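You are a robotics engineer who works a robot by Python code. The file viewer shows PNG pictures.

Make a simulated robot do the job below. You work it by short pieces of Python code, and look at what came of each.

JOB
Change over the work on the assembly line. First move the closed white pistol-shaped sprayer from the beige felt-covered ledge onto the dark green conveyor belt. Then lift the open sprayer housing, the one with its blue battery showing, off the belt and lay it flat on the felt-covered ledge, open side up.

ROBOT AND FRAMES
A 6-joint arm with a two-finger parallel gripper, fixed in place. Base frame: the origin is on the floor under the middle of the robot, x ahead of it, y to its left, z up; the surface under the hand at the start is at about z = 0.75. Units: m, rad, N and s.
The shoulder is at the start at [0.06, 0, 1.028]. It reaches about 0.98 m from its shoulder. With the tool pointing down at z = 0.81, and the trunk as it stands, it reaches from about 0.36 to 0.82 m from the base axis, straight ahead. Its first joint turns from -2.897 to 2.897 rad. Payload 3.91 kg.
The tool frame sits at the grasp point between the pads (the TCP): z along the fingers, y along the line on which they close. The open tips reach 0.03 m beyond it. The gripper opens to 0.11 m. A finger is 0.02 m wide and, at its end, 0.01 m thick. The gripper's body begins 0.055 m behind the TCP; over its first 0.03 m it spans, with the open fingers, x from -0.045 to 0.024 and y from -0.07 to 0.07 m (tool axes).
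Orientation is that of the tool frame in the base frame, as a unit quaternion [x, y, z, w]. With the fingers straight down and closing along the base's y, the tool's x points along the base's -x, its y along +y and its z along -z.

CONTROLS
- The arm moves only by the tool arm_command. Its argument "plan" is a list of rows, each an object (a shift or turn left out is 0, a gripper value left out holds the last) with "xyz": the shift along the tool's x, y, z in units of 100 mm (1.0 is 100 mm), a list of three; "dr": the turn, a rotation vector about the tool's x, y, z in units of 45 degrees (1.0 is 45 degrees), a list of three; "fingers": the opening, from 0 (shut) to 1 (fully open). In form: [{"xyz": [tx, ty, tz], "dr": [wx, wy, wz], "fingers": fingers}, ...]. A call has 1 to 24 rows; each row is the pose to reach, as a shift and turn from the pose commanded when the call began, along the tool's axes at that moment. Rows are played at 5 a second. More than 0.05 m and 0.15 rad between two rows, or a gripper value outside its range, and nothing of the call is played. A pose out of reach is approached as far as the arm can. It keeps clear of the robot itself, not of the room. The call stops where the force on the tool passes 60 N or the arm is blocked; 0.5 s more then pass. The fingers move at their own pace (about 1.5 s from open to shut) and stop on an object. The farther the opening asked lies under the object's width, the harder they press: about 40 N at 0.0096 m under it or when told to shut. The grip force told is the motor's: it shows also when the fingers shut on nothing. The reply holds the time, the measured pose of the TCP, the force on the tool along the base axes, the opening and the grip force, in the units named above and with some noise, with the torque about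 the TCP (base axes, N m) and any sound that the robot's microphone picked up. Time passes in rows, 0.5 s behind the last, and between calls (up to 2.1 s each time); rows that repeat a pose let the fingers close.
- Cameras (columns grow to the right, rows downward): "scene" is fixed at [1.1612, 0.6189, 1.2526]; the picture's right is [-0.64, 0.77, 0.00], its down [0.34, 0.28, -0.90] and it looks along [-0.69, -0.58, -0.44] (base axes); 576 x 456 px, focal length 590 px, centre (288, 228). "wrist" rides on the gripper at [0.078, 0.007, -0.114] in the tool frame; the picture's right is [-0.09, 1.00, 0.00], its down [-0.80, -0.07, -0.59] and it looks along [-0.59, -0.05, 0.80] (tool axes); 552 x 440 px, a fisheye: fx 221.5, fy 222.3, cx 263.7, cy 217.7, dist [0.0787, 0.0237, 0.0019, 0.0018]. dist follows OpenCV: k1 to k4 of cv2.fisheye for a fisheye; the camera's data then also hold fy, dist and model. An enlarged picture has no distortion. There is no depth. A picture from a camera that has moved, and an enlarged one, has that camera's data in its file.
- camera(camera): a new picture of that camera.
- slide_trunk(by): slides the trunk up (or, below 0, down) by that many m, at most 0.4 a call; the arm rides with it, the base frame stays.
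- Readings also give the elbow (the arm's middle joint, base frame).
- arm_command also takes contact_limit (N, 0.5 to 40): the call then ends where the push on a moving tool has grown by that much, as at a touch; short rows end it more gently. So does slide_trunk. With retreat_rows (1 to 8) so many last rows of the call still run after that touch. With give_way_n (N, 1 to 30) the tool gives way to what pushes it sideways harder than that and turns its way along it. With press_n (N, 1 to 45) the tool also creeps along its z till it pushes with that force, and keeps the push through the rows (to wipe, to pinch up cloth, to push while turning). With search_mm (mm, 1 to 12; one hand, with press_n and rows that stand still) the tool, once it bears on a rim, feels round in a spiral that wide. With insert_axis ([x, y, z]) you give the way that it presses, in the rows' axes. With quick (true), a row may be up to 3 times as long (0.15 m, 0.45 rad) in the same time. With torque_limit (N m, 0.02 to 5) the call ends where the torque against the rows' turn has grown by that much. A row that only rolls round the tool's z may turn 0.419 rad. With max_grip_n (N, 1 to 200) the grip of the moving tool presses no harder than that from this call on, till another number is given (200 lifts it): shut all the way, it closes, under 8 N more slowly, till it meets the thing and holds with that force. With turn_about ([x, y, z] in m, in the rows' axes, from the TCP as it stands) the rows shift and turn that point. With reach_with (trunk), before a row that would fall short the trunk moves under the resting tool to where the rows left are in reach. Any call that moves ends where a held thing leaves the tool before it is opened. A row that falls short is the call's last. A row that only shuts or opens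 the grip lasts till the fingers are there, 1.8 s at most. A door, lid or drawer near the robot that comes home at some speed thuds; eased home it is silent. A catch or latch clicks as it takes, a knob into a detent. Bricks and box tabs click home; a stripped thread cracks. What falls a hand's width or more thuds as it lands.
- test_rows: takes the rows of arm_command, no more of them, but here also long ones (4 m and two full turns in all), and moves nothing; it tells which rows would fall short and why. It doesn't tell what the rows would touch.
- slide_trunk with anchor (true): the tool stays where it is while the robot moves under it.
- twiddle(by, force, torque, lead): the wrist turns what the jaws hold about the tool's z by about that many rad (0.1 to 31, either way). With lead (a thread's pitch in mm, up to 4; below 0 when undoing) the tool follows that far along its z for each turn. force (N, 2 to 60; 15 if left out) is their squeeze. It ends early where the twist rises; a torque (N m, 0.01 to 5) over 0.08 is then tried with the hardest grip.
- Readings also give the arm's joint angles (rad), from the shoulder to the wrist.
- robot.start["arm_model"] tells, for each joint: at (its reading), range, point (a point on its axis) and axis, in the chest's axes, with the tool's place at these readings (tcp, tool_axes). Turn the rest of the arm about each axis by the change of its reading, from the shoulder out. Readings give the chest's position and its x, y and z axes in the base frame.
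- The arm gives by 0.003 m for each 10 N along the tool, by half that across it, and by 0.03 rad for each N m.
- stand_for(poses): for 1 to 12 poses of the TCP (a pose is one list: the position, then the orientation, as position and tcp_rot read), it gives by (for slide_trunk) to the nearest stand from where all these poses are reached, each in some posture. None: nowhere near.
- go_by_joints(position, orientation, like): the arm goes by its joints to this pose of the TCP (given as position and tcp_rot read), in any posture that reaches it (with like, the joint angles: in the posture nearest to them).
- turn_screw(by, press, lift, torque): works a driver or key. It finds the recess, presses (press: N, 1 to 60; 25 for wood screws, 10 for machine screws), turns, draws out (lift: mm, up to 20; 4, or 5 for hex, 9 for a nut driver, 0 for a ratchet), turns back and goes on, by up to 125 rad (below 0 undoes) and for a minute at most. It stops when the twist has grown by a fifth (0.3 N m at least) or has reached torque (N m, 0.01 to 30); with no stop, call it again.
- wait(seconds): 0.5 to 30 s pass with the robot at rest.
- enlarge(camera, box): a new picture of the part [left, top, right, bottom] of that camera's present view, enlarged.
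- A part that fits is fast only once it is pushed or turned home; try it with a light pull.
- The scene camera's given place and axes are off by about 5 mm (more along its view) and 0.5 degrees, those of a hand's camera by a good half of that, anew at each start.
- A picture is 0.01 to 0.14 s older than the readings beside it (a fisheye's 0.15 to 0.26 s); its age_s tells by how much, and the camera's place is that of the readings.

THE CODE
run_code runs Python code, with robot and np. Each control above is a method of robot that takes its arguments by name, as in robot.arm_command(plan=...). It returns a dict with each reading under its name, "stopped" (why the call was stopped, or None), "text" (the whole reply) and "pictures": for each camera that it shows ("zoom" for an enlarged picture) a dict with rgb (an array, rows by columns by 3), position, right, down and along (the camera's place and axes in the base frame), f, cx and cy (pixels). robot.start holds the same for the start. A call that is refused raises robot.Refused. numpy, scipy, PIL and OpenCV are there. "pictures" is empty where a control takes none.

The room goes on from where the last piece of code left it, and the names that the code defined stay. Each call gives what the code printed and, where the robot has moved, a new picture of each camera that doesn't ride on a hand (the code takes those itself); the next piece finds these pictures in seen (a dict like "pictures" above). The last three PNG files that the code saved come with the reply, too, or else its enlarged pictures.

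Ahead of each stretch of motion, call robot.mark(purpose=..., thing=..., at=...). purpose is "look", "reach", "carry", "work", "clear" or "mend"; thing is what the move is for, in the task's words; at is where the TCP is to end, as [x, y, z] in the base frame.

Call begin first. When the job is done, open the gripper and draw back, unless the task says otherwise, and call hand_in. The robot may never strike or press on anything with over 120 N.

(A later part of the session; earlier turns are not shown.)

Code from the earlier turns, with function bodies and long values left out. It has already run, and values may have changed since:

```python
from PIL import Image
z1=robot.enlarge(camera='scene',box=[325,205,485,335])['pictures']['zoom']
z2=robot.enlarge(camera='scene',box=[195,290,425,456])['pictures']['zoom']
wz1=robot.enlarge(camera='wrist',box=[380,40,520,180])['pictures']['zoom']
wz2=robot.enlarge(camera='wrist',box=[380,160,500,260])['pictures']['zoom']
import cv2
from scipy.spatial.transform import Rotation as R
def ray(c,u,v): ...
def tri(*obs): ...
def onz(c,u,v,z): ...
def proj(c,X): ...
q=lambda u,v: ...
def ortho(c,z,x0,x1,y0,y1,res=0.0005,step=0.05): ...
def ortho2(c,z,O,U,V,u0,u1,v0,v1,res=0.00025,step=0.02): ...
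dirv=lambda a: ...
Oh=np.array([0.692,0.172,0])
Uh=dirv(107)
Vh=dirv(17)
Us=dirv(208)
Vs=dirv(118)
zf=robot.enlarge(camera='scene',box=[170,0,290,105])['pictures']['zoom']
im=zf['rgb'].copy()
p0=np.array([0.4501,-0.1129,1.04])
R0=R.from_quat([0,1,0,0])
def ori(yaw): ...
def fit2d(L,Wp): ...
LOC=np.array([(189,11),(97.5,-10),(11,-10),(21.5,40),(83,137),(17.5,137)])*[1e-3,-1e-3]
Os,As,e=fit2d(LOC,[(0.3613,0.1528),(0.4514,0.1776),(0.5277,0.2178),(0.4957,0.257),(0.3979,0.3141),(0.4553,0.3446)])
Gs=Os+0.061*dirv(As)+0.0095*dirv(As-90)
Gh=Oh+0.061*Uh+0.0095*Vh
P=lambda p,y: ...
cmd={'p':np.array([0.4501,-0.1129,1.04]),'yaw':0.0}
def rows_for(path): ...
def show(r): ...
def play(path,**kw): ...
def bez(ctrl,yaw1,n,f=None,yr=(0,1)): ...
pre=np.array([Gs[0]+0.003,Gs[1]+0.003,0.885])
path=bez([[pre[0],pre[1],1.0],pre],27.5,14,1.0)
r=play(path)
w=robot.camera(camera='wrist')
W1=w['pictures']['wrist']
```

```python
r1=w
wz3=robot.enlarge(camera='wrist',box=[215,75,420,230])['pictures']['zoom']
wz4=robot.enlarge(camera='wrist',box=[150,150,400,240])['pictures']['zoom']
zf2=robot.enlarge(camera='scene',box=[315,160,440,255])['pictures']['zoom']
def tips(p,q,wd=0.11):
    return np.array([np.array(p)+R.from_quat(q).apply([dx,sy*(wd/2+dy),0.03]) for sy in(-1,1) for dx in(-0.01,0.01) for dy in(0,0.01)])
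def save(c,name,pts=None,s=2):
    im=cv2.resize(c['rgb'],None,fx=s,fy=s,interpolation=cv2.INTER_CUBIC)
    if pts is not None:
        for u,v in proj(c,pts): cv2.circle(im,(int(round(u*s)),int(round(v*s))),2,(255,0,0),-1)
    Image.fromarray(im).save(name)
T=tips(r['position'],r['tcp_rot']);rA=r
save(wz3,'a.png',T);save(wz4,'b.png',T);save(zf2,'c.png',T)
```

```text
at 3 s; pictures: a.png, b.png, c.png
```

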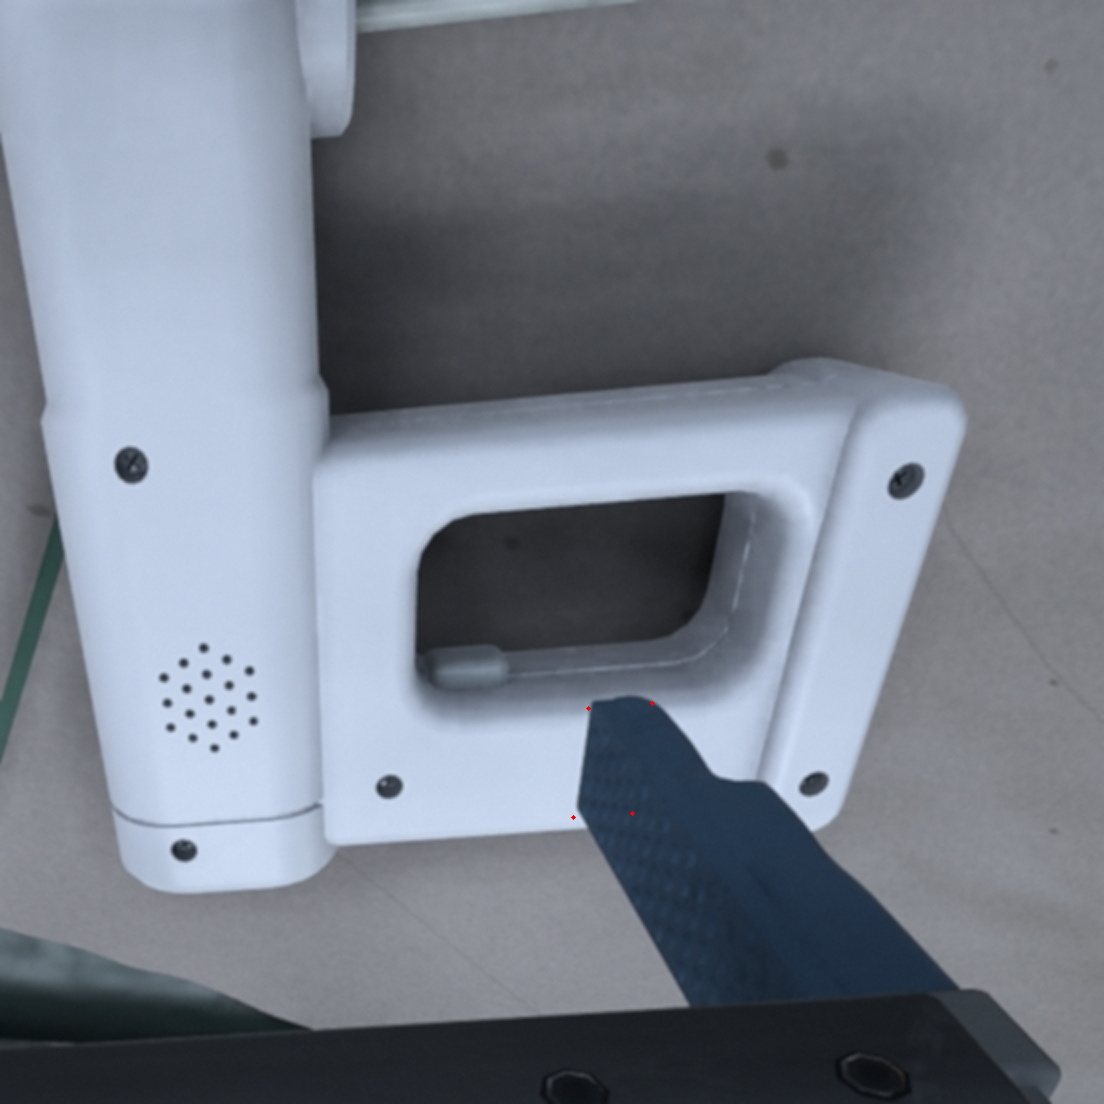

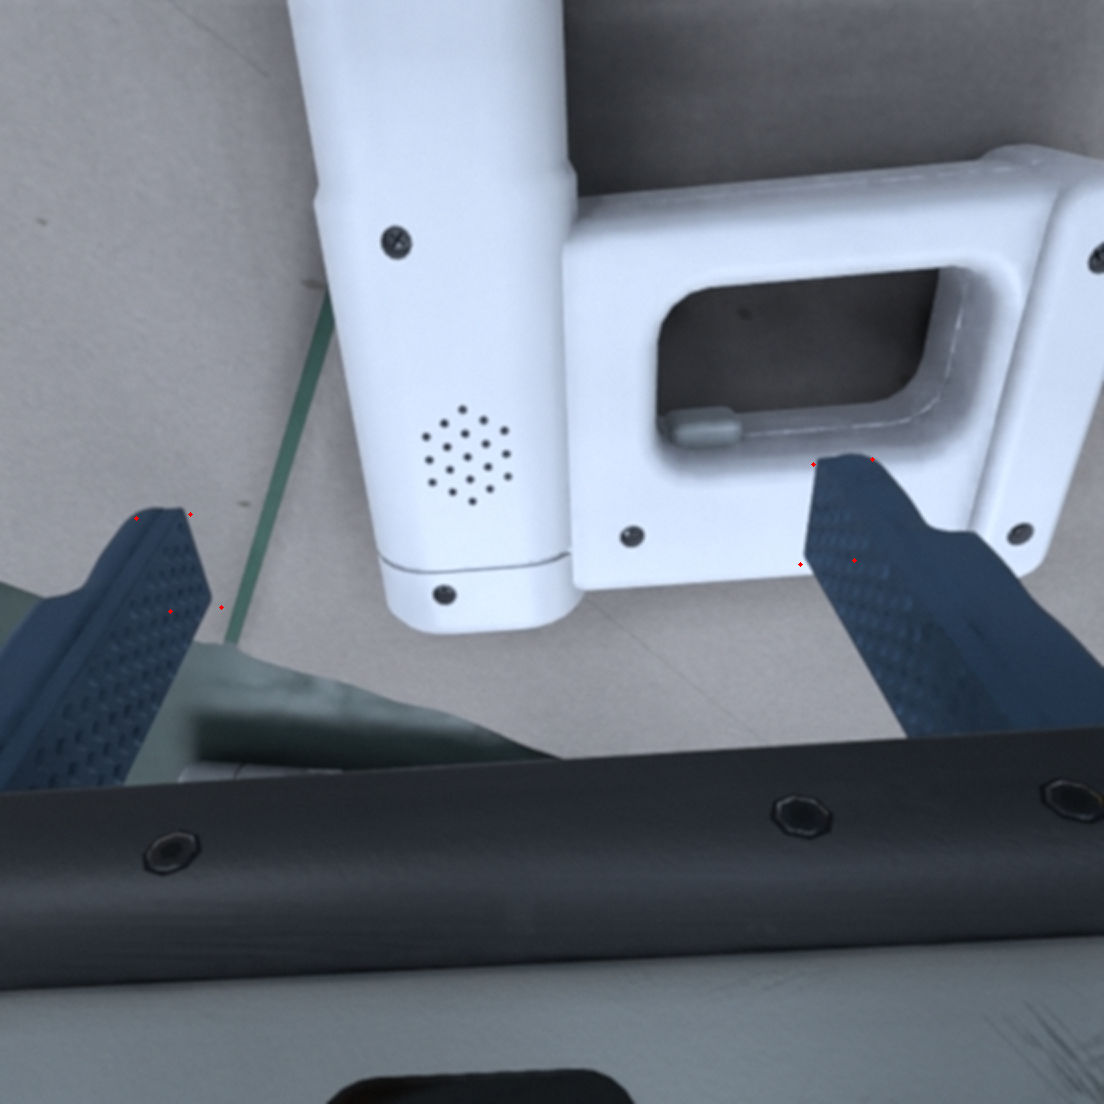

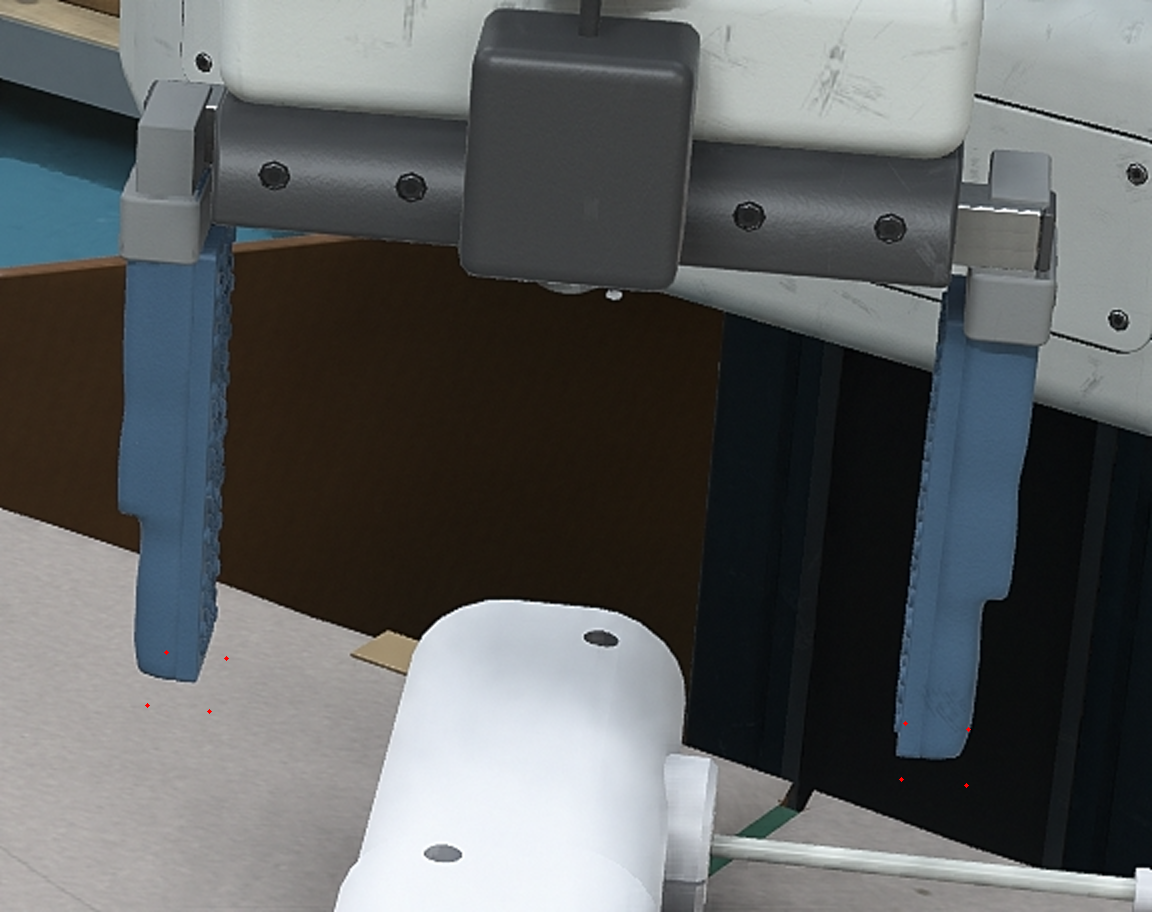

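```python
from scipy.optimize import least_squares
def corr(c,x):
    M=np.stack([c['right'],c['down'],c['along']],1);M2=M@R.from_rotvec(x[3:]).as_matrix()
    d=dict(c);d['position']=c['position']+M@x[:3];d['right'],d['down'],d['along']=M2.T;return d
isS=lambda c:c['position'][0]>1.1
h=lambda u,v:(u/2,v/2)
OBS={'nose':[(z1,201,78),(wz1,*q(455,558))],
'mid':[(z1,141,160),(wz1,*q(421,727)),(wz3,*h(131,465)),(zf2,*h(443,853))],
'rear':[(z1,119,257),(wz2,*q(458,206)),(wz3,*h(184,850))],
'handle':[(z1,241,270),(wz2,*q(640,104)),(wz3,*h(389,786))],
'ff':[(z1,474,212),(wz1,*q(766,607)),(wz3,*h(906,480))],
'fr':[(z1,481,291),(wz1,*q(738,709)),(wz3,*h(814,783))],
'tape':[(z2,246,118),(wz2,*q(102,342)),(wz4,*h(231,642))],
'spot':[(wz1,*q(631,540)),(wz3,*h(778,158))],
'post':[(z2,337,194),(wz2,*q(355,431))],
'nh':[(z2,501,265),(wz2,*q(624,403))]}
pA=np.array([0.4783,0.2144,0.8854]);RA=R.from_quat(rA['tcp_rot'])
FO=[(wz4,pA,RA,1,-1,h(184,509)),(wz4,pA,RA,-1,-1,h(212,600)),(wz4,pA,RA,1,1,h(818,459)),(wz4,pA,RA,-1,1,h(805,556)),
(zf2,pA,RA,-1,-1,h(196,682)),(zf2,pA,RA,-1,1,h(897,756)),
(zf,p0,R0,-1,-1,h(332,754)),(zf,p0,R0,1,-1,h(400,738))]
def BA():
    names=list(OBS);X0=np.array([tri(*OBS[n])[0] for n in names])
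    def res(x):
        xs,xw,g=x[:6],x[6:12],x[12:15];X=x[15:].reshape(-1,3);o=[]
        cc=lambda c:corr(c,xs if isS(c) else xw)
        def e(c,Xp,uv):
            dist=np.linalg.norm(Xp-c['position']);zz=(Xp-c['position'])@c['along']
            sig=np.hypot(0.8,c['f']*0.0005/zz)
            return (proj(cc(c),Xp)[0]-uv)/sig
        for n,Xp in zip(names,X):
            for c,u,v in OBS[n]:o+=list(e(c,Xp,np.array([u,v])))
        for c,p,Rr,sx,sy,uv in FO:o+=list(e(c,p+Rr.apply([sx*(0.01+g[0]),sy*(0.055+g[1]),0.03+g[2]]),np.array(uv)))
        o+=list(xs/[.005,.005,.008,.009,.009,.009])+list(xw/[.003,.003,.003,.005,.005,.005])+list(g/0.001)
        return np.array(o)
    s=least_squares(res,np.r_[np.zeros(15),X0.ravel()],x_scale=0.001)
    print('cost',s.cost,s.x[:6],s.x[6:12],s.x[12:15]);XX=dict(zip(names,s.x[15:].reshape(-1,3)))
    for n in XX:print(n,XX[n])
    return s.x[:6],s.x[6:12],XX
xs,xw,XX=BA()
Os,As,e=fit2d(LOC,[XX[n] for n in('nose','mid','rear','handle','ff','fr')]);print(Os,As,e)
Gs=Os+0.0615*dirv(As)+0.0095*dirv(As-90);print(Gs,cmd)
Image.fromarray(ortho2(corr(wz3,xw),XX['mid'][2]-0.027,Os,dirv(As),dirv(As-90),-0.02,0.16,-0.05,0.16)).save('a.png')
```

```text
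cost 5.0304046694157405 [-0.0002 -0.0005  0.0021 -0.0063  0.0019 -0.0046] [ 0.0009  0.0008  0.0005  0.0018 -0.0012 -0.0064] [-0.0004  0.0009  0.    ]
nose [0.3605 0.1548 0.8012]
mid [0.4512 0.1798 0.802 ]
rear [0.5275 0.2198 0.8019]
handle [0.4952 0.2592 0.7962]
ff [0.3966 0.3157 0.802 ]
fr [0.4539 0.3462 0.8017]
tape [0.6097 0.1678 0.7466]
spot [0.3575 0.2806 0.7493]
post [0.6544 0.2651 0.7679]
nh [0.6465 0.3584 0.7681]
[0.533  0.2335 0.    ] -152.2694410132134 0.0007851605716281962
[0.4742 0.2132 0.    ] {'p': array([0.4782, 0.2144, 0.885 ]), 'yaw': np.float64(27.5)}
at 3 s; pictures: a.png
```

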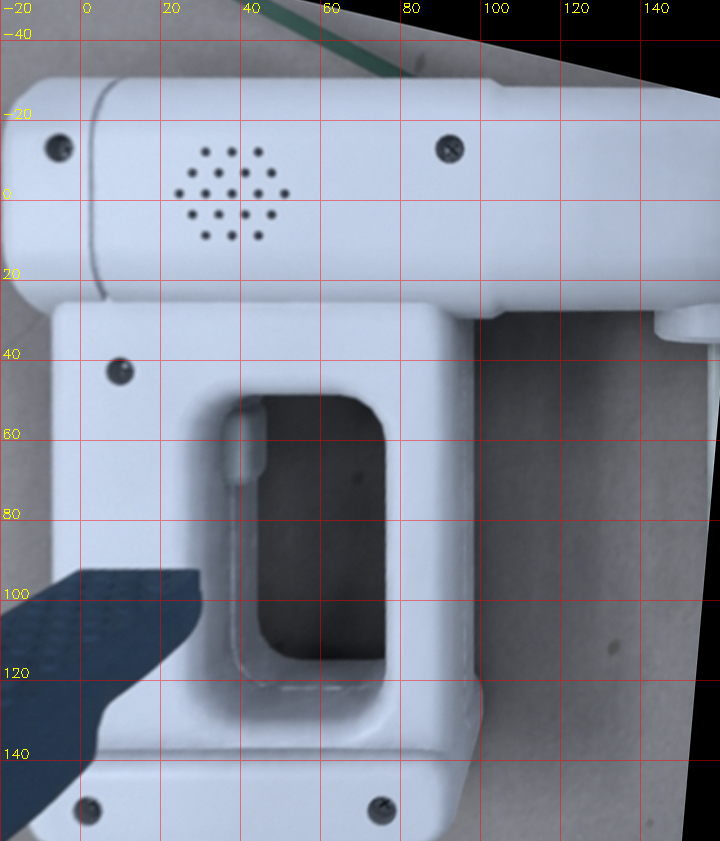

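```python
g=np.array([Gs[0],Gs[1],0.786])
robot.mark(purpose='reach',thing='closed white sprayer',at=g.tolist())
path=bez([[g[0],g[1],0.87],[g[0],g[1],0.85],g],27.7,8,1.0)
r=play(path)
if r['stopped'] is None and np.linalg.norm(r['contact_force'])<5:
    r=play([(g,27.7,0.0)],max_grip_n=40)
w=robot.camera(camera='wrist');save(w['pictures']['wrist'],'a.png')
save(robot.enlarge(camera='scene',box=[310,190,490,335])['pictures']['zoom'],'b.png')
```

```text
{'t': 5.4, 'stopped': None, 'position': [0.4738, 0.2128, 0.7845], 'tcp_rot': [-0.239, 0.971, 0.0, 0.0], 'contact_force': [-0.5, -0.2, 0.9], 'wrist_torque': [0.04, -0.01, 0.0], 'width': 0.1099, 'finger_force': 0.1}
['joint angles: [-0.476, 0.688, 0.0, 2.04, -0.003, 0.415, -0.002]', "joints allow a turn about the tool's z of: [2.967, -2.967]"]
{'t': 7.1, 'stopped': None, 'position': [0.4747, 0.2134, 0.7856], 'tcp_rot': [-0.239, 0.971, 0.001, 0.0], 'contact_force': [-0.5, -0.2, -0.5], 'wrist_torque': [-0.01, -0.12, 0.02], 'width': 0.0735, 'finger_force': 39.9}
['mean force: [-0.2, -0.16, 0.46]', 'joint angles: [-0.476, 0.686, 0.0, 2.04, -0.002, 0.415, -0.005]', "joints allow a turn about the tool's z of: [2.967, -2.967]"]
at 7 s; pictures: scene, a.png, b.png
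```

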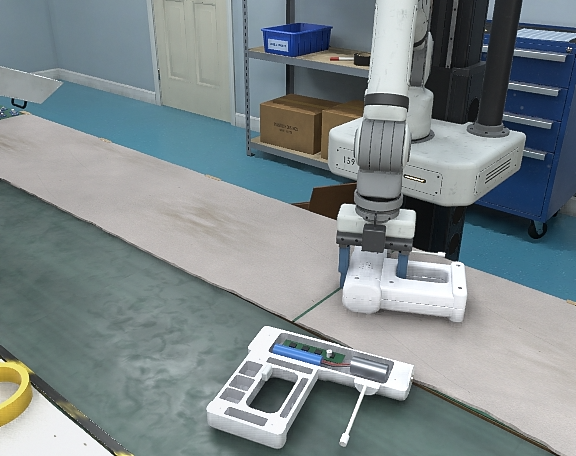

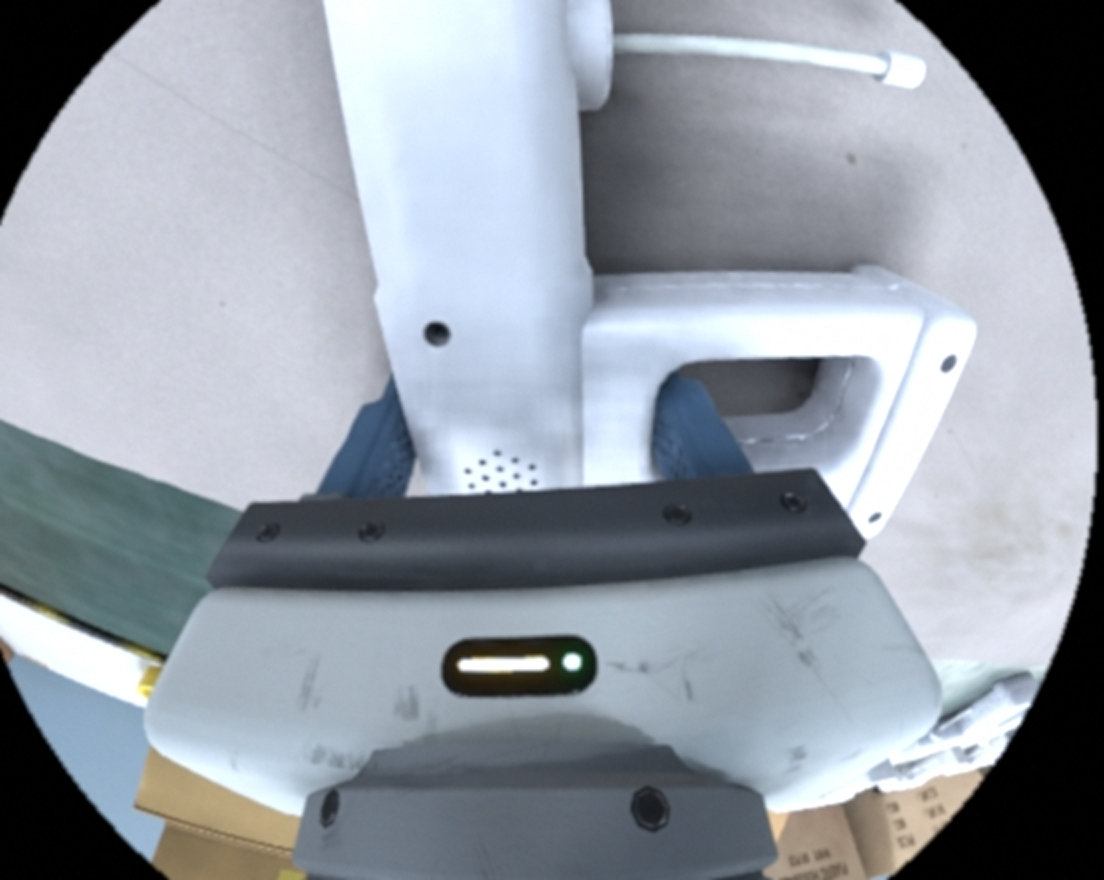

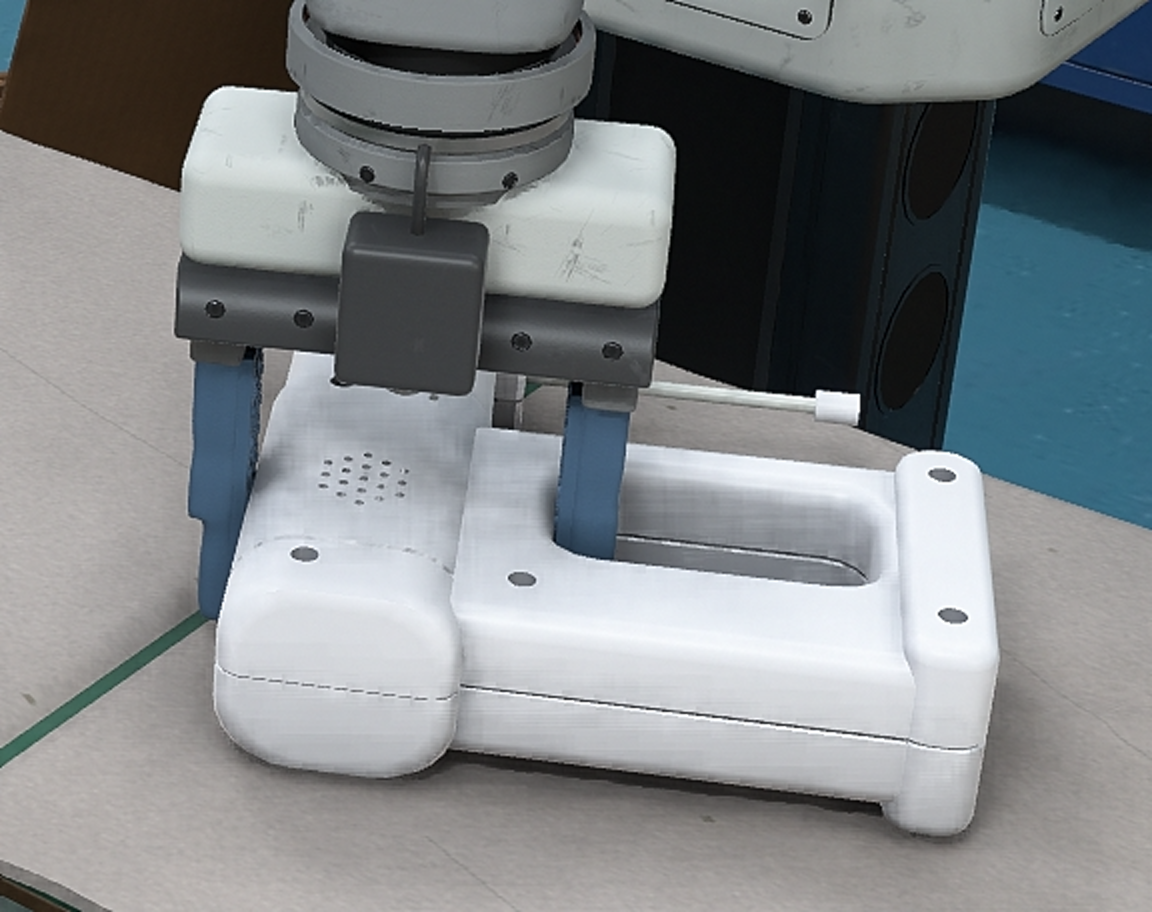

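```python
tg=np.array([0.788,-0.06,0.797])
path=bez([[g[0],g[1],0.90],[g[0]+0.02,g[1]-0.06,0.90],[tg[0],tg[1],0.90],[tg[0],tg[1],0.87],tg],0,20,None,yr=(0.12,0.9))
t=robot.test_rows(plan=rows_for(path+[(np.array([tg[0],tg[1],0.77]),0,None)]))['text'];print(t)
if 'every row is in reach' in t:
    robot.mark(purpose='carry',thing='closed white sprayer',at=[0.788,-0.06,0.779])
    r=play(path)
    w=robot.camera(camera='wrist');save(w['pictures']['wrist'],'a.png')
    save(robot.enlarge(camera='scene',box=[0,190,260,400])['pictures']['zoom'],'b.png')
```

```text
every row is in reach
{'t': 12.3, 'stopped': None, 'position': [0.7877, -0.0597, 0.7985], 'tcp_rot': [-0.001, 1.0, -0.002, -0.001], 'contact_force': [1.1, 0.4, -2.6], 'wrist_torque': [-0.07, -0.06, -0.02], 'width': 0.0734, 'finger_force': 39.7}
['joint angles: [0.08, 1.189, 0.0, 0.867, -0.005, 1.086, -0.08]', "joints allow a turn about the tool's z of: [2.967, -2.793]"]
at 12 s; pictures: scene, a.png, b.png
```

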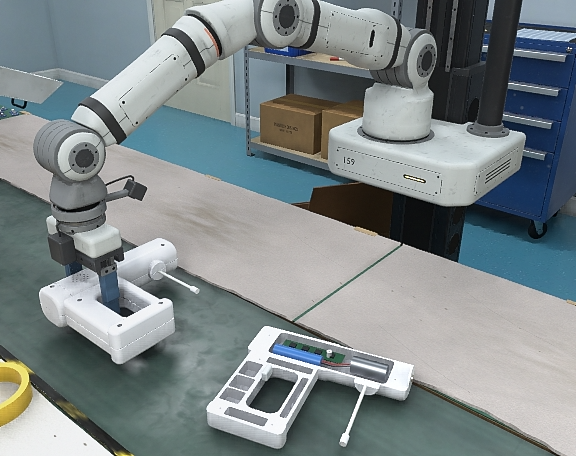

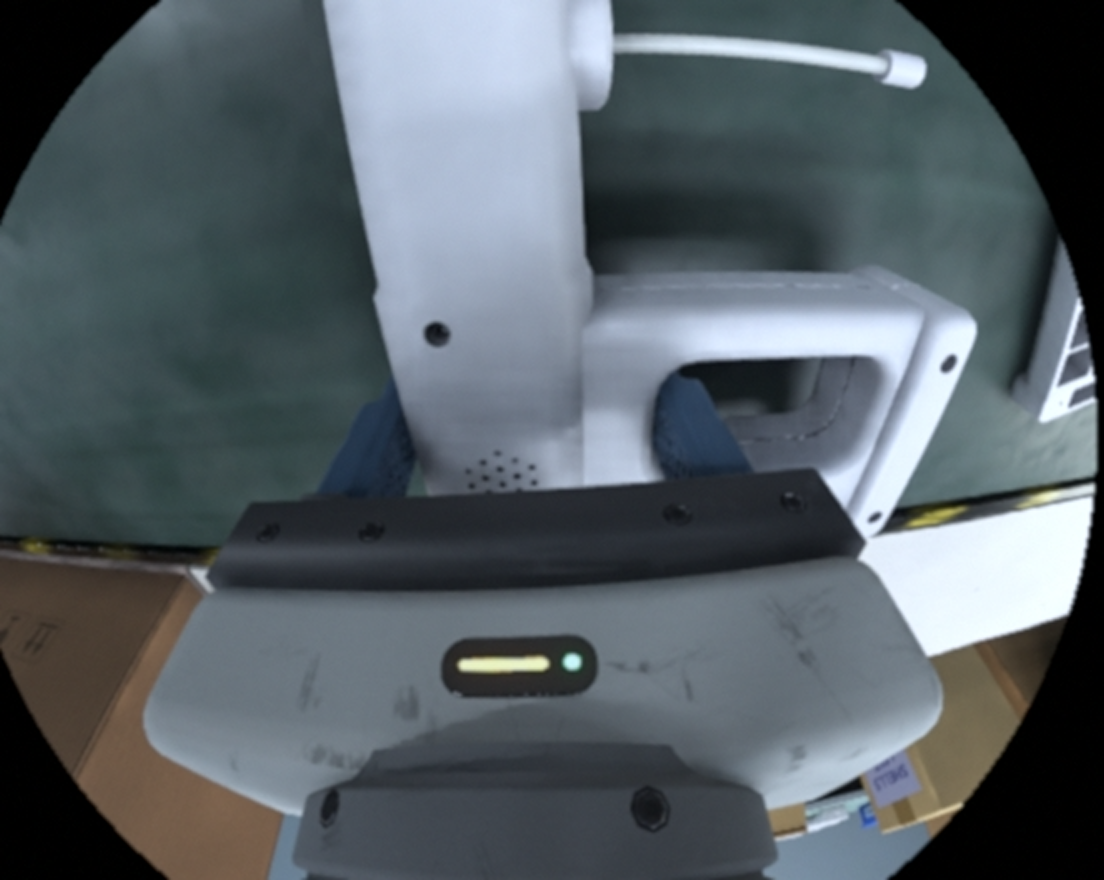

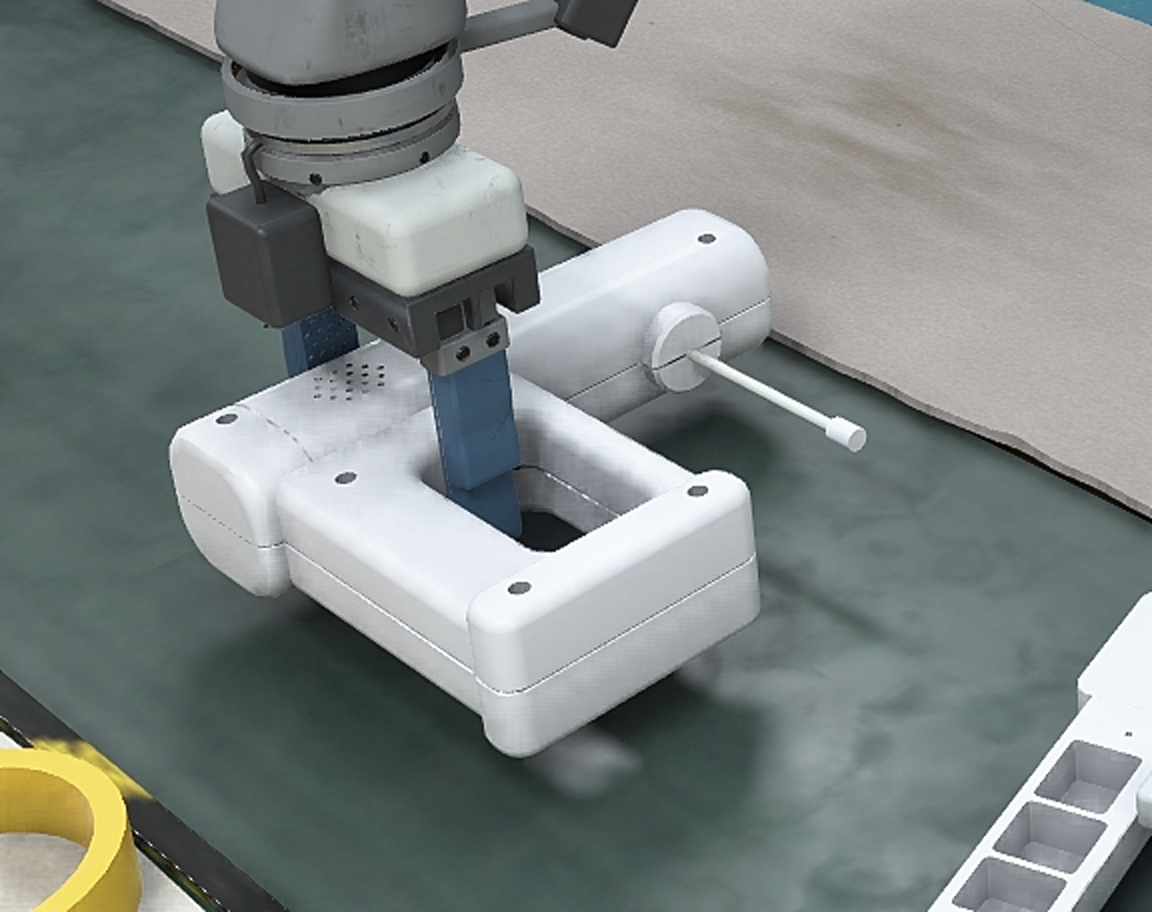

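```python
robot.mark(purpose='carry',thing='closed white sprayer',at=[0.788,-0.06,0.778])
path=[(np.array([tg[0],tg[1],z]),0,None) for z in [0.792,0.787,0.783,0.780,0.7775,0.775,0.7725,0.770,0.7675,0.765]]
r=play(path,contact_limit=4)
save(robot.enlarge(camera='scene',box=[0,190,260,400])['pictures']['zoom'],'b.png')
```

```text
{'t': 14.3, 'stopped': "stopped in row 8: the force on the tool changed by as much as was asked; the commanded pose now lies on the row's line, as far along as the tool got", 'position': [0.7893, -0.0602, 0.7786], 'tcp_rot': [-0.001, 1.0, -0.001, 0.001], 'contact_force': [-0.8, 0.1, 0.6], 'wrist_torque': [-0.05, -0.18, 0.02], 'width': 0.0734, 'finger_force': 40.3}
['joint angles: [0.082, 1.222, 0.0, 0.855, -0.002, 1.063, -0.084]', "joints allow a turn about the tool's z of: [2.967, -2.793]", "stopped in row 8: the force on the tool changed by as much as was asked; the commanded pose now lies on the row's line, as far along as the tool got"]
at 14 s; pictures: scene, b.png
```

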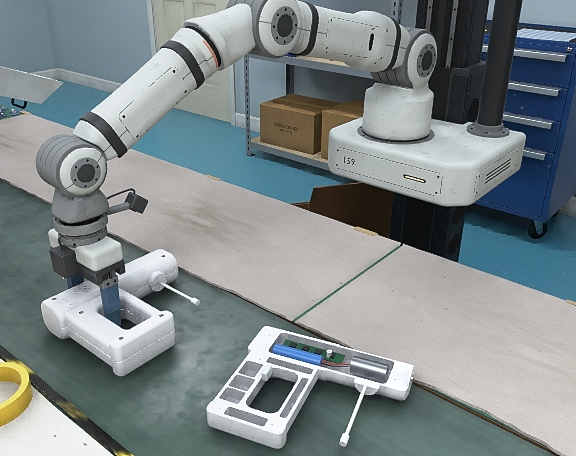

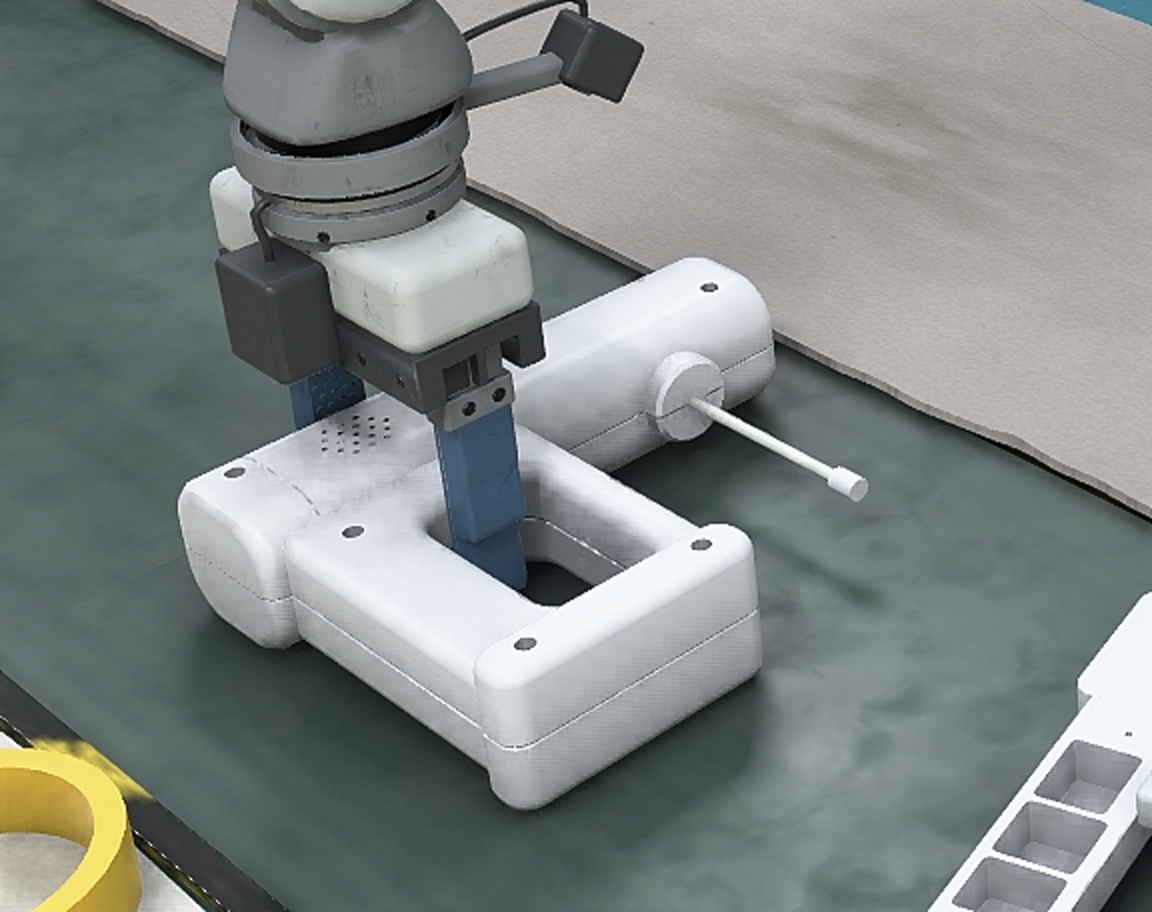

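```python
cmd['p']=np.array([tg[0],tg[1],0.7784])
z2c=corr(z2,xs)
HP=[onz(z2c,*uv,0.768) for uv in [(501,265),(337,194),(186,153),(162,213),(193,378),(64,336)]]
Oh,Ah,e=fit2d(LOC,HP);print(Oh,Ah,e)
Gh=Oh+0.0615*dirv(Ah)+0.0095*dirv(Ah-90);print(Gh)
c=cmd['p'].copy()
robot.mark(purpose='clear',thing='closed white sprayer',at=[c[0],c[1],0.85])
r=play([(c,0,1.0)])
pre=np.array([Gh[0],Gh[1],0.845])
# straight rise first, then a smooth arc
up=[(c+[0,0,dz],0,1.0) for dz in(0.008,0.028,0.056)]
sv=dict(cmd);cmd['p']=c+[0,0,0.056]
from math import comb
C=np.array([cmd['p'],c+[0,0,0.12],c+[0,0,0.14],[pre[0],pre[1],0.92],pre]);tt=np.linspace(0,1,500)[:,None]
B=sum(comb(4,i)*tt**i*(1-tt)**(4-i)*C[i] for i in range(5));L=np.r_[0,np.cumsum(np.linalg.norm(np.diff(B,axis=0),axis=1))];L/=L[-1]
cmd.update(sv);n=18;arc=[]
for k in range(1,n+1):
    s=np.sin(np.pi/2*k/n);a=np.clip((k-1)/(n-2),0,1);a=0.5-0.5*np.cos(np.pi*a)
    arc.append((np.array([np.interp(s,L,B[:,j]) for j in range(3)]),a*(Ah-180),1.0))
path=up+arc
for p in path[:7]:print(p)
t=robot.test_rows(plan=rows_for(path))['text'];print(t)
if 'every row is in reach' in t and r['width']>0.1:
    robot.mark(purpose='reach',thing='open sprayer housing',at=[float(Gh[0]),float(Gh[1]),0.777])
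    r=play(path)
    w=robot.camera(camera='wrist');save(w['pictures']['wrist'],'a.png')
    wz5=robot.enlarge(camera='wrist',box=[200,60,430,240])['pictures']['zoom']
    Image.fromarray(ortho2(corr(wz5,xw),0.768,Oh,dirv(Ah),dirv(Ah-90),-0.02,0.2,-0.05,0.16)).save('b.png')
```

```text
[0.6915 0.1745 0.    ] 106.99134302316372 0.0007220434055403846
[0.6826 0.2361 0.    ]
{'t': 15.3, 'stopped': None, 'position': [0.7896, -0.0602, 0.7782], 'tcp_rot': [-0.001, 1.0, -0.001, 0.001], 'contact_force': [-0.2, -1.1, 0.4], 'wrist_torque': [0.03, 0.0, 0.0], 'width': 0.1099, 'finger_force': 0.0}
['mean force: [0.03, 0.16, -0.36]', 'joint angles: [0.082, 1.223, 0.0, 0.852, -0.002, 1.065, -0.084]', "joints allow a turn about the tool's z of: [2.967, -2.793]"]
(array([ 0.788 , -0.06  ,  0.7864]), 0, 1.0)
(array([ 0.788 , -0.06  ,  0.8064]), 0, 1.0)
(array([ 0.788 , -0.06  ,  0.8344]), 0, 1.0)
(array([ 0.7868, -0.0566,  0.8668]), np.float64(-0.0), 1.0)
(array([ 0.7793, -0.0356,  0.8893]), np.float64(-0.7014204359733217), 1.0)
(array([ 0.7691, -0.0069,  0.899 ]), np.float64(-2.7787265498999423), 1.0)
(array([0.7587, 0.0223, 0.9032]), np.float64(-6.1520886327883515), 1.0)
every row is in reach
{'t': 19.8, 'stopped': None, 'position': [0.6826, 0.236, 0.8441], 'tcp_rot': [0.595, 0.804, -0.002, -0.001], 'contact_force': [-0.7, 0.8, -0.4], 'wrist_torque': [-0.02, -0.01, 0.04], 'width': 0.1099, 'finger_force': 0.1}
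['joint angles: [-0.363, 0.934, 0.0, 1.262, 0.0, 0.946, 1.635]', "joints allow a turn about the tool's z of: [1.222, -4.538]"]
at 20 s; pictures: scene, a.png, b.png
```

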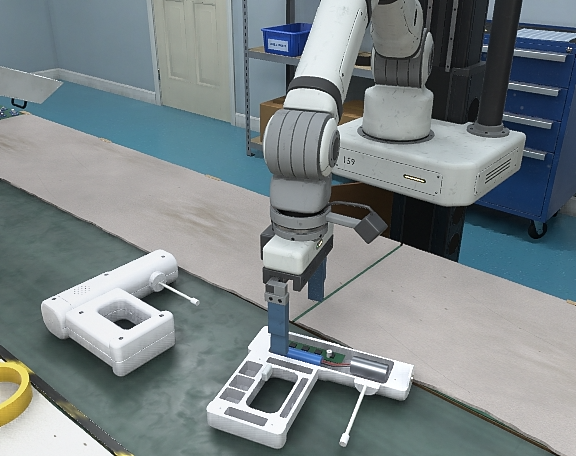

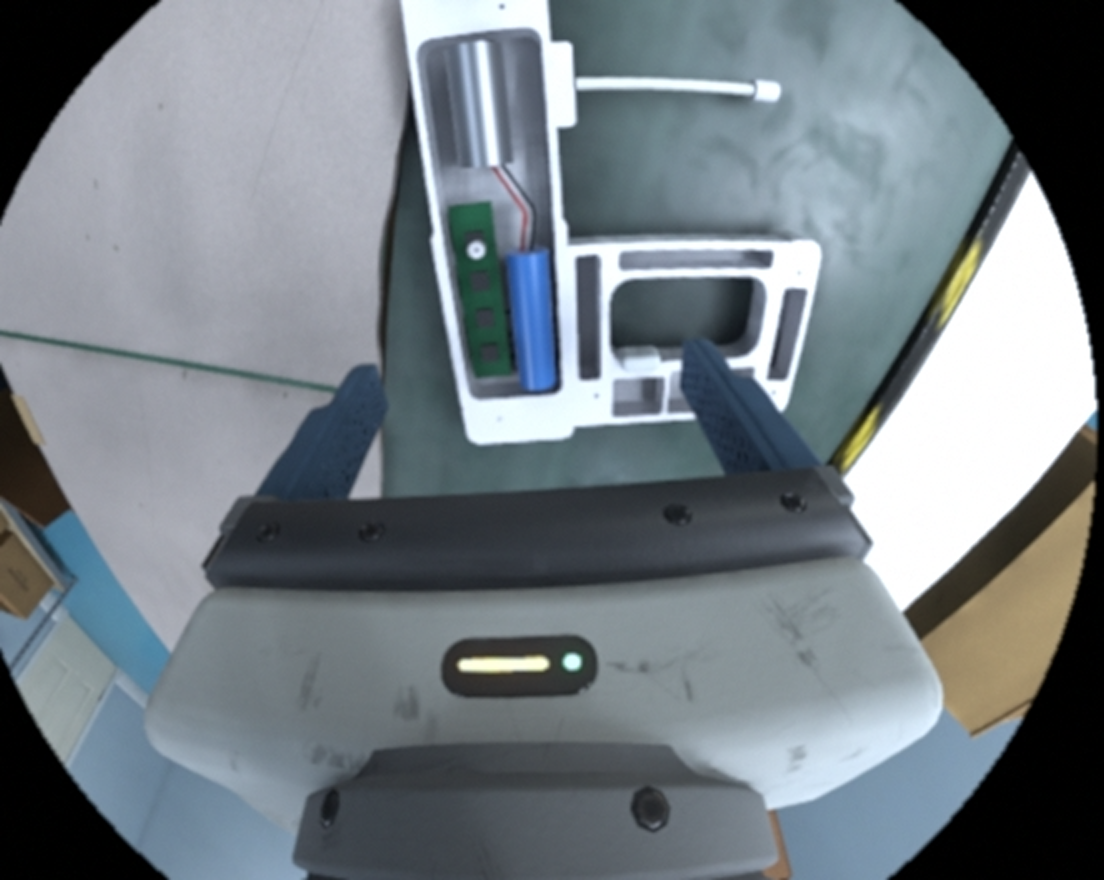

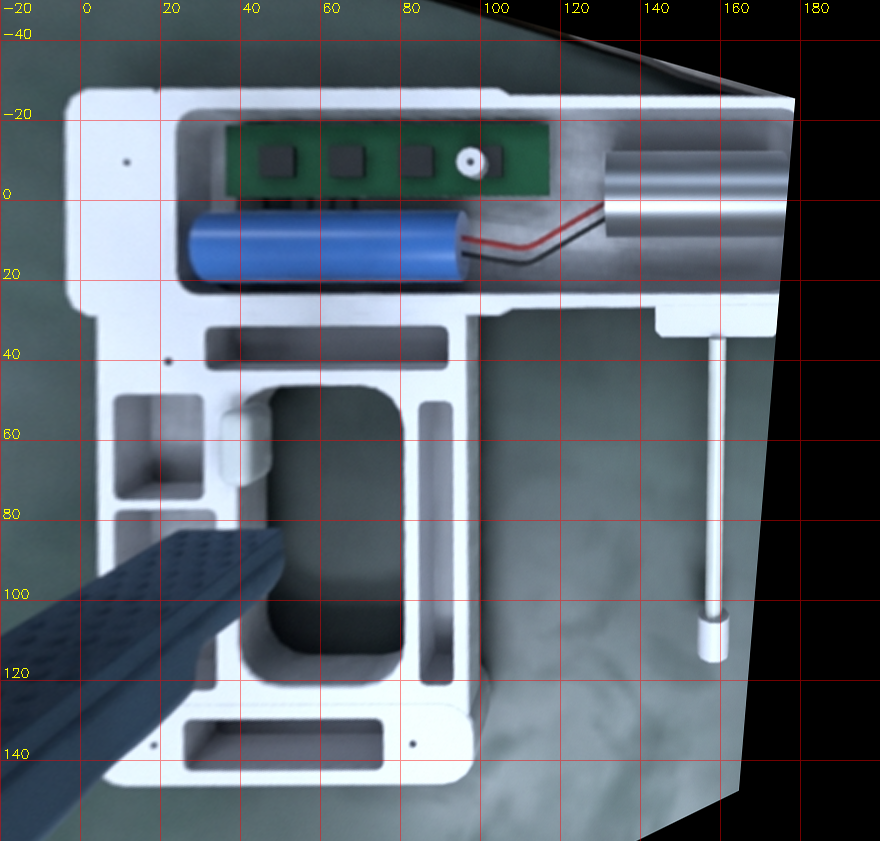

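```python
yh=Ah-180
g=np.array([Gh[0],Gh[1],0.7775])
robot.mark(purpose='reach',thing='open sprayer housing',at=g.tolist())
r=play(bez([g],yh,7,0.85))
if r['stopped'] is None and np.linalg.norm(r['contact_force'])<5:
    r=play([(g,yh,0.0)],max_grip_n=30)
w=robot.camera(camera='wrist');save(w['pictures']['wrist'],'a.png')
save(robot.enlarge(camera='scene',box=[195,280,425,456])['pictures']['zoom'],'b.png')
Image.fromarray(ortho(corr(robot.camera(camera='scene')['pictures']['scene'],xs),0.748,0.2,1.0,-0.3,0.6,0.001,0.1)).save('c.png')
```

```text
{'t': 21.6, 'stopped': None, 'position': [0.6817, 0.235, 0.7774], 'tcp_rot': [0.595, 0.804, -0.002, -0.001], 'contact_force': [0.6, 0.6, 0.1], 'wrist_torque': [0.0, 0.01, -0.01], 'width': 0.0942, 'finger_force': 0.1}
['joint angles: [-0.361, 1.038, 0.0, 1.257, 0.0, 0.85, 1.634]', "joints allow a turn about the tool's z of: [1.222, -4.538]"]
{'t': 23.0, 'stopped': None, 'position': [0.6821, 0.2351, 0.7773], 'tcp_rot': [0.593, 0.805, -0.002, -0.002], 'contact_force': [-0.7, -1.3, 2.2], 'wrist_torque': [-0.29, 0.06, -0.08], 'width': 0.0733, 'finger_force': 27.1}
['mean force: [-0.17, -0.33, 0.58]', 'joint angles: [-0.361, 1.04, 0.0, 1.253, -0.002, 0.852, 1.634]', "joints allow a turn about the tool's z of: [1.222, -4.538]"]
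at 23 s; pictures: scene, a.png, b.png, c.png
```

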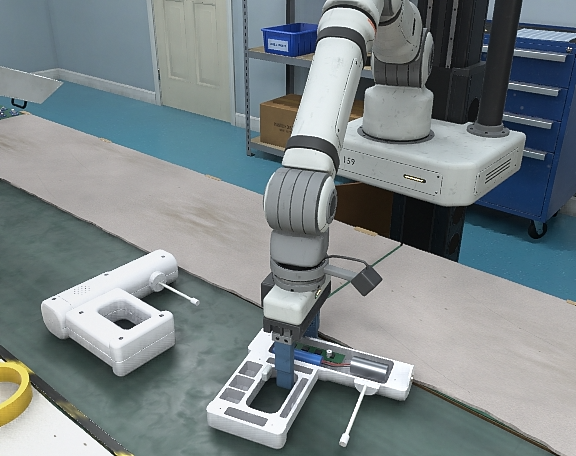

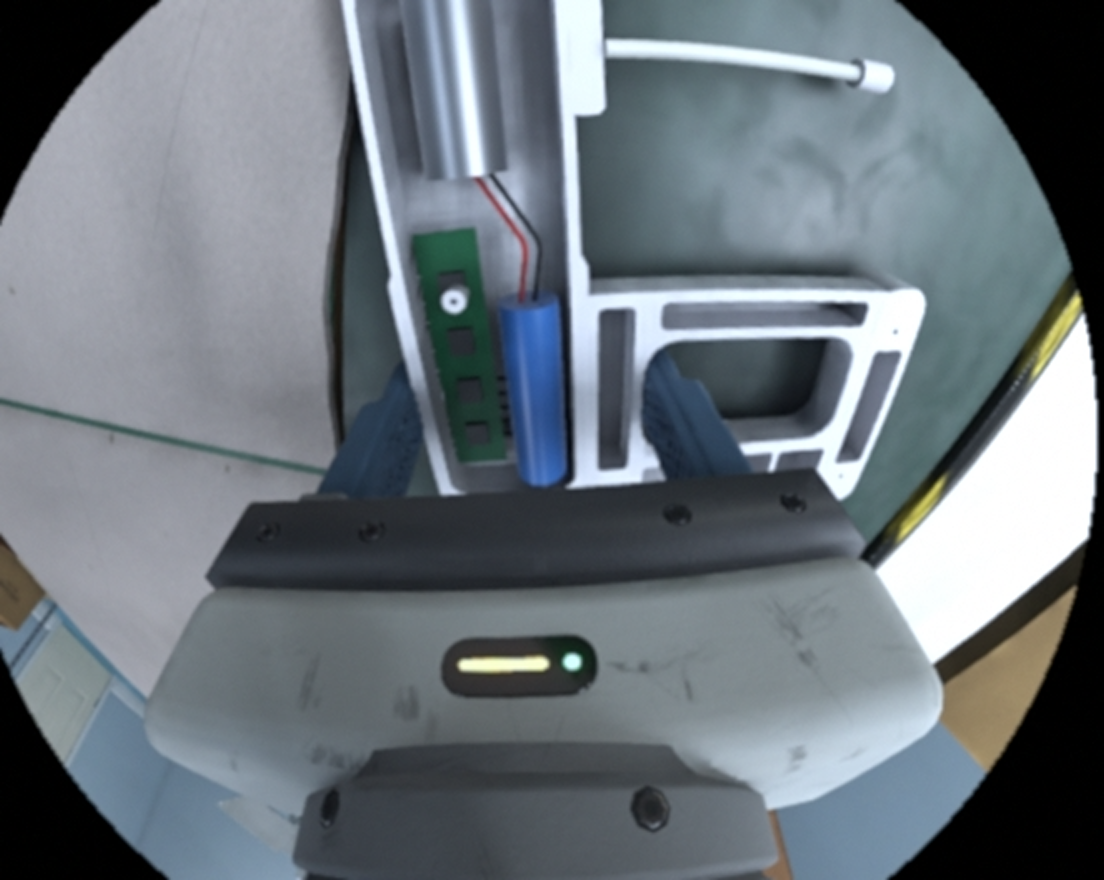

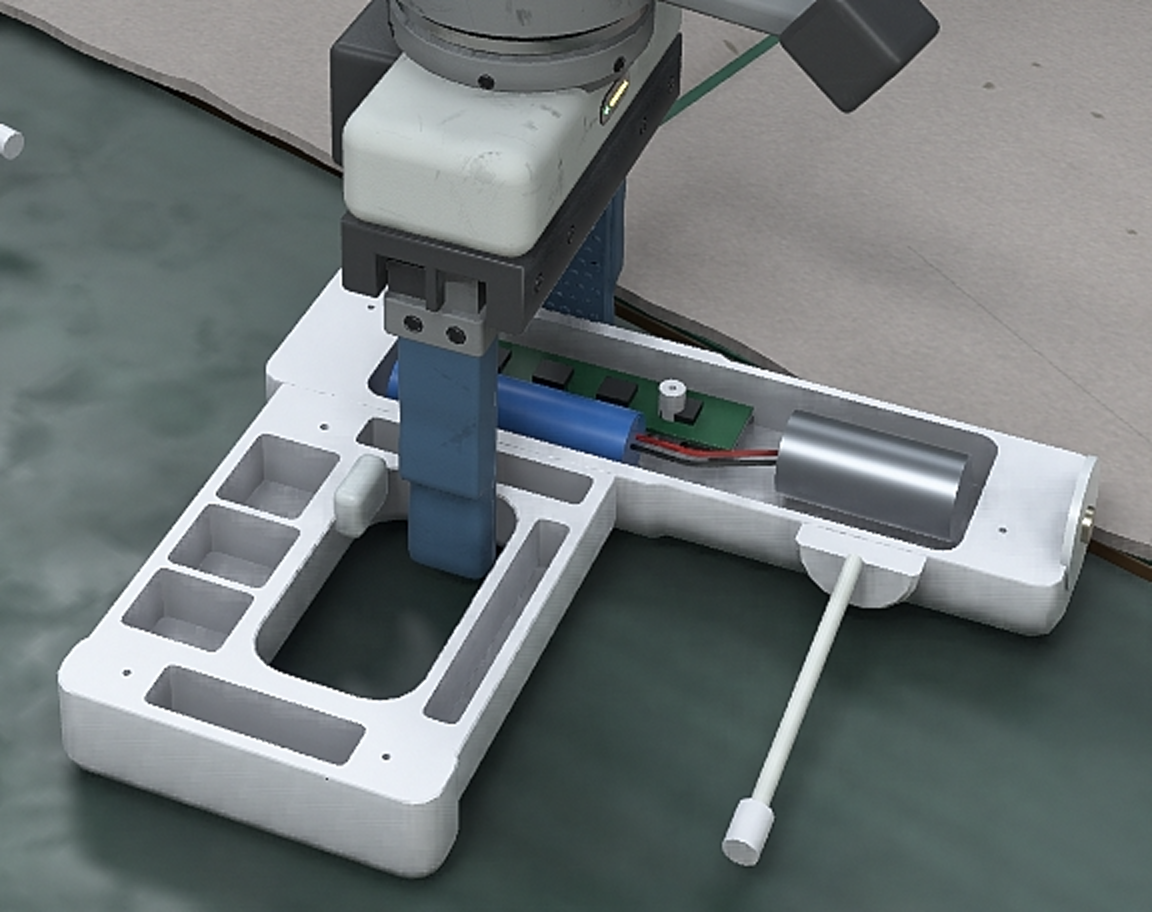

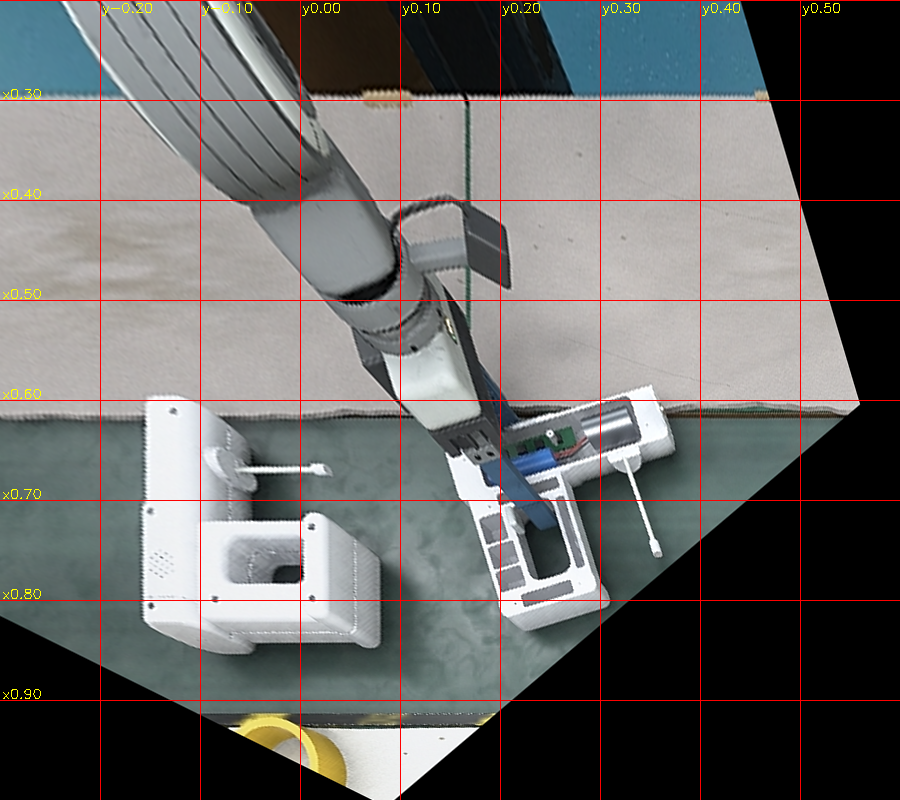

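```python
tg=np.array([0.42,0.265,0.798])
path=bez([[g[0],g[1],0.86],[g[0],g[1],0.88],[tg[0],tg[1],0.88],[tg[0],tg[1],0.86],tg],yh,18,None)
t=robot.test_rows(plan=rows_for(path+[(np.array([tg[0],tg[1],0.775]),yh,None)]))['text'];print(t)
if 'every row is in reach' in t:
    robot.mark(purpose='carry',thing='open sprayer housing',at=[0.42,0.265,0.785])
    r=play(path)
    w=robot.camera(camera='wrist');save(w['pictures']['wrist'],'a.png')
    save(robot.enlarge(camera='scene',box=[330,200,540,365])['pictures']['zoom'],'b.png')
```

```text
every row is in reach
{'t': 27.0, 'stopped': None, 'position': [0.4207, 0.2654, 0.7968], 'tcp_rot': [0.593, 0.805, 0.001, 0.001], 'contact_force': [0.9, 0.1, -2.3], 'wrist_torque': [-0.06, 0.04, -0.01], 'width': 0.0733, 'finger_force': 26.3}
['joint angles: [-0.634, 0.634, 0.0, 2.105, 0.0, 0.401, 1.906]', "joints allow a turn about the tool's z of: [1.047, -4.887]"]
at 27 s; pictures: scene, a.png, b.png
```

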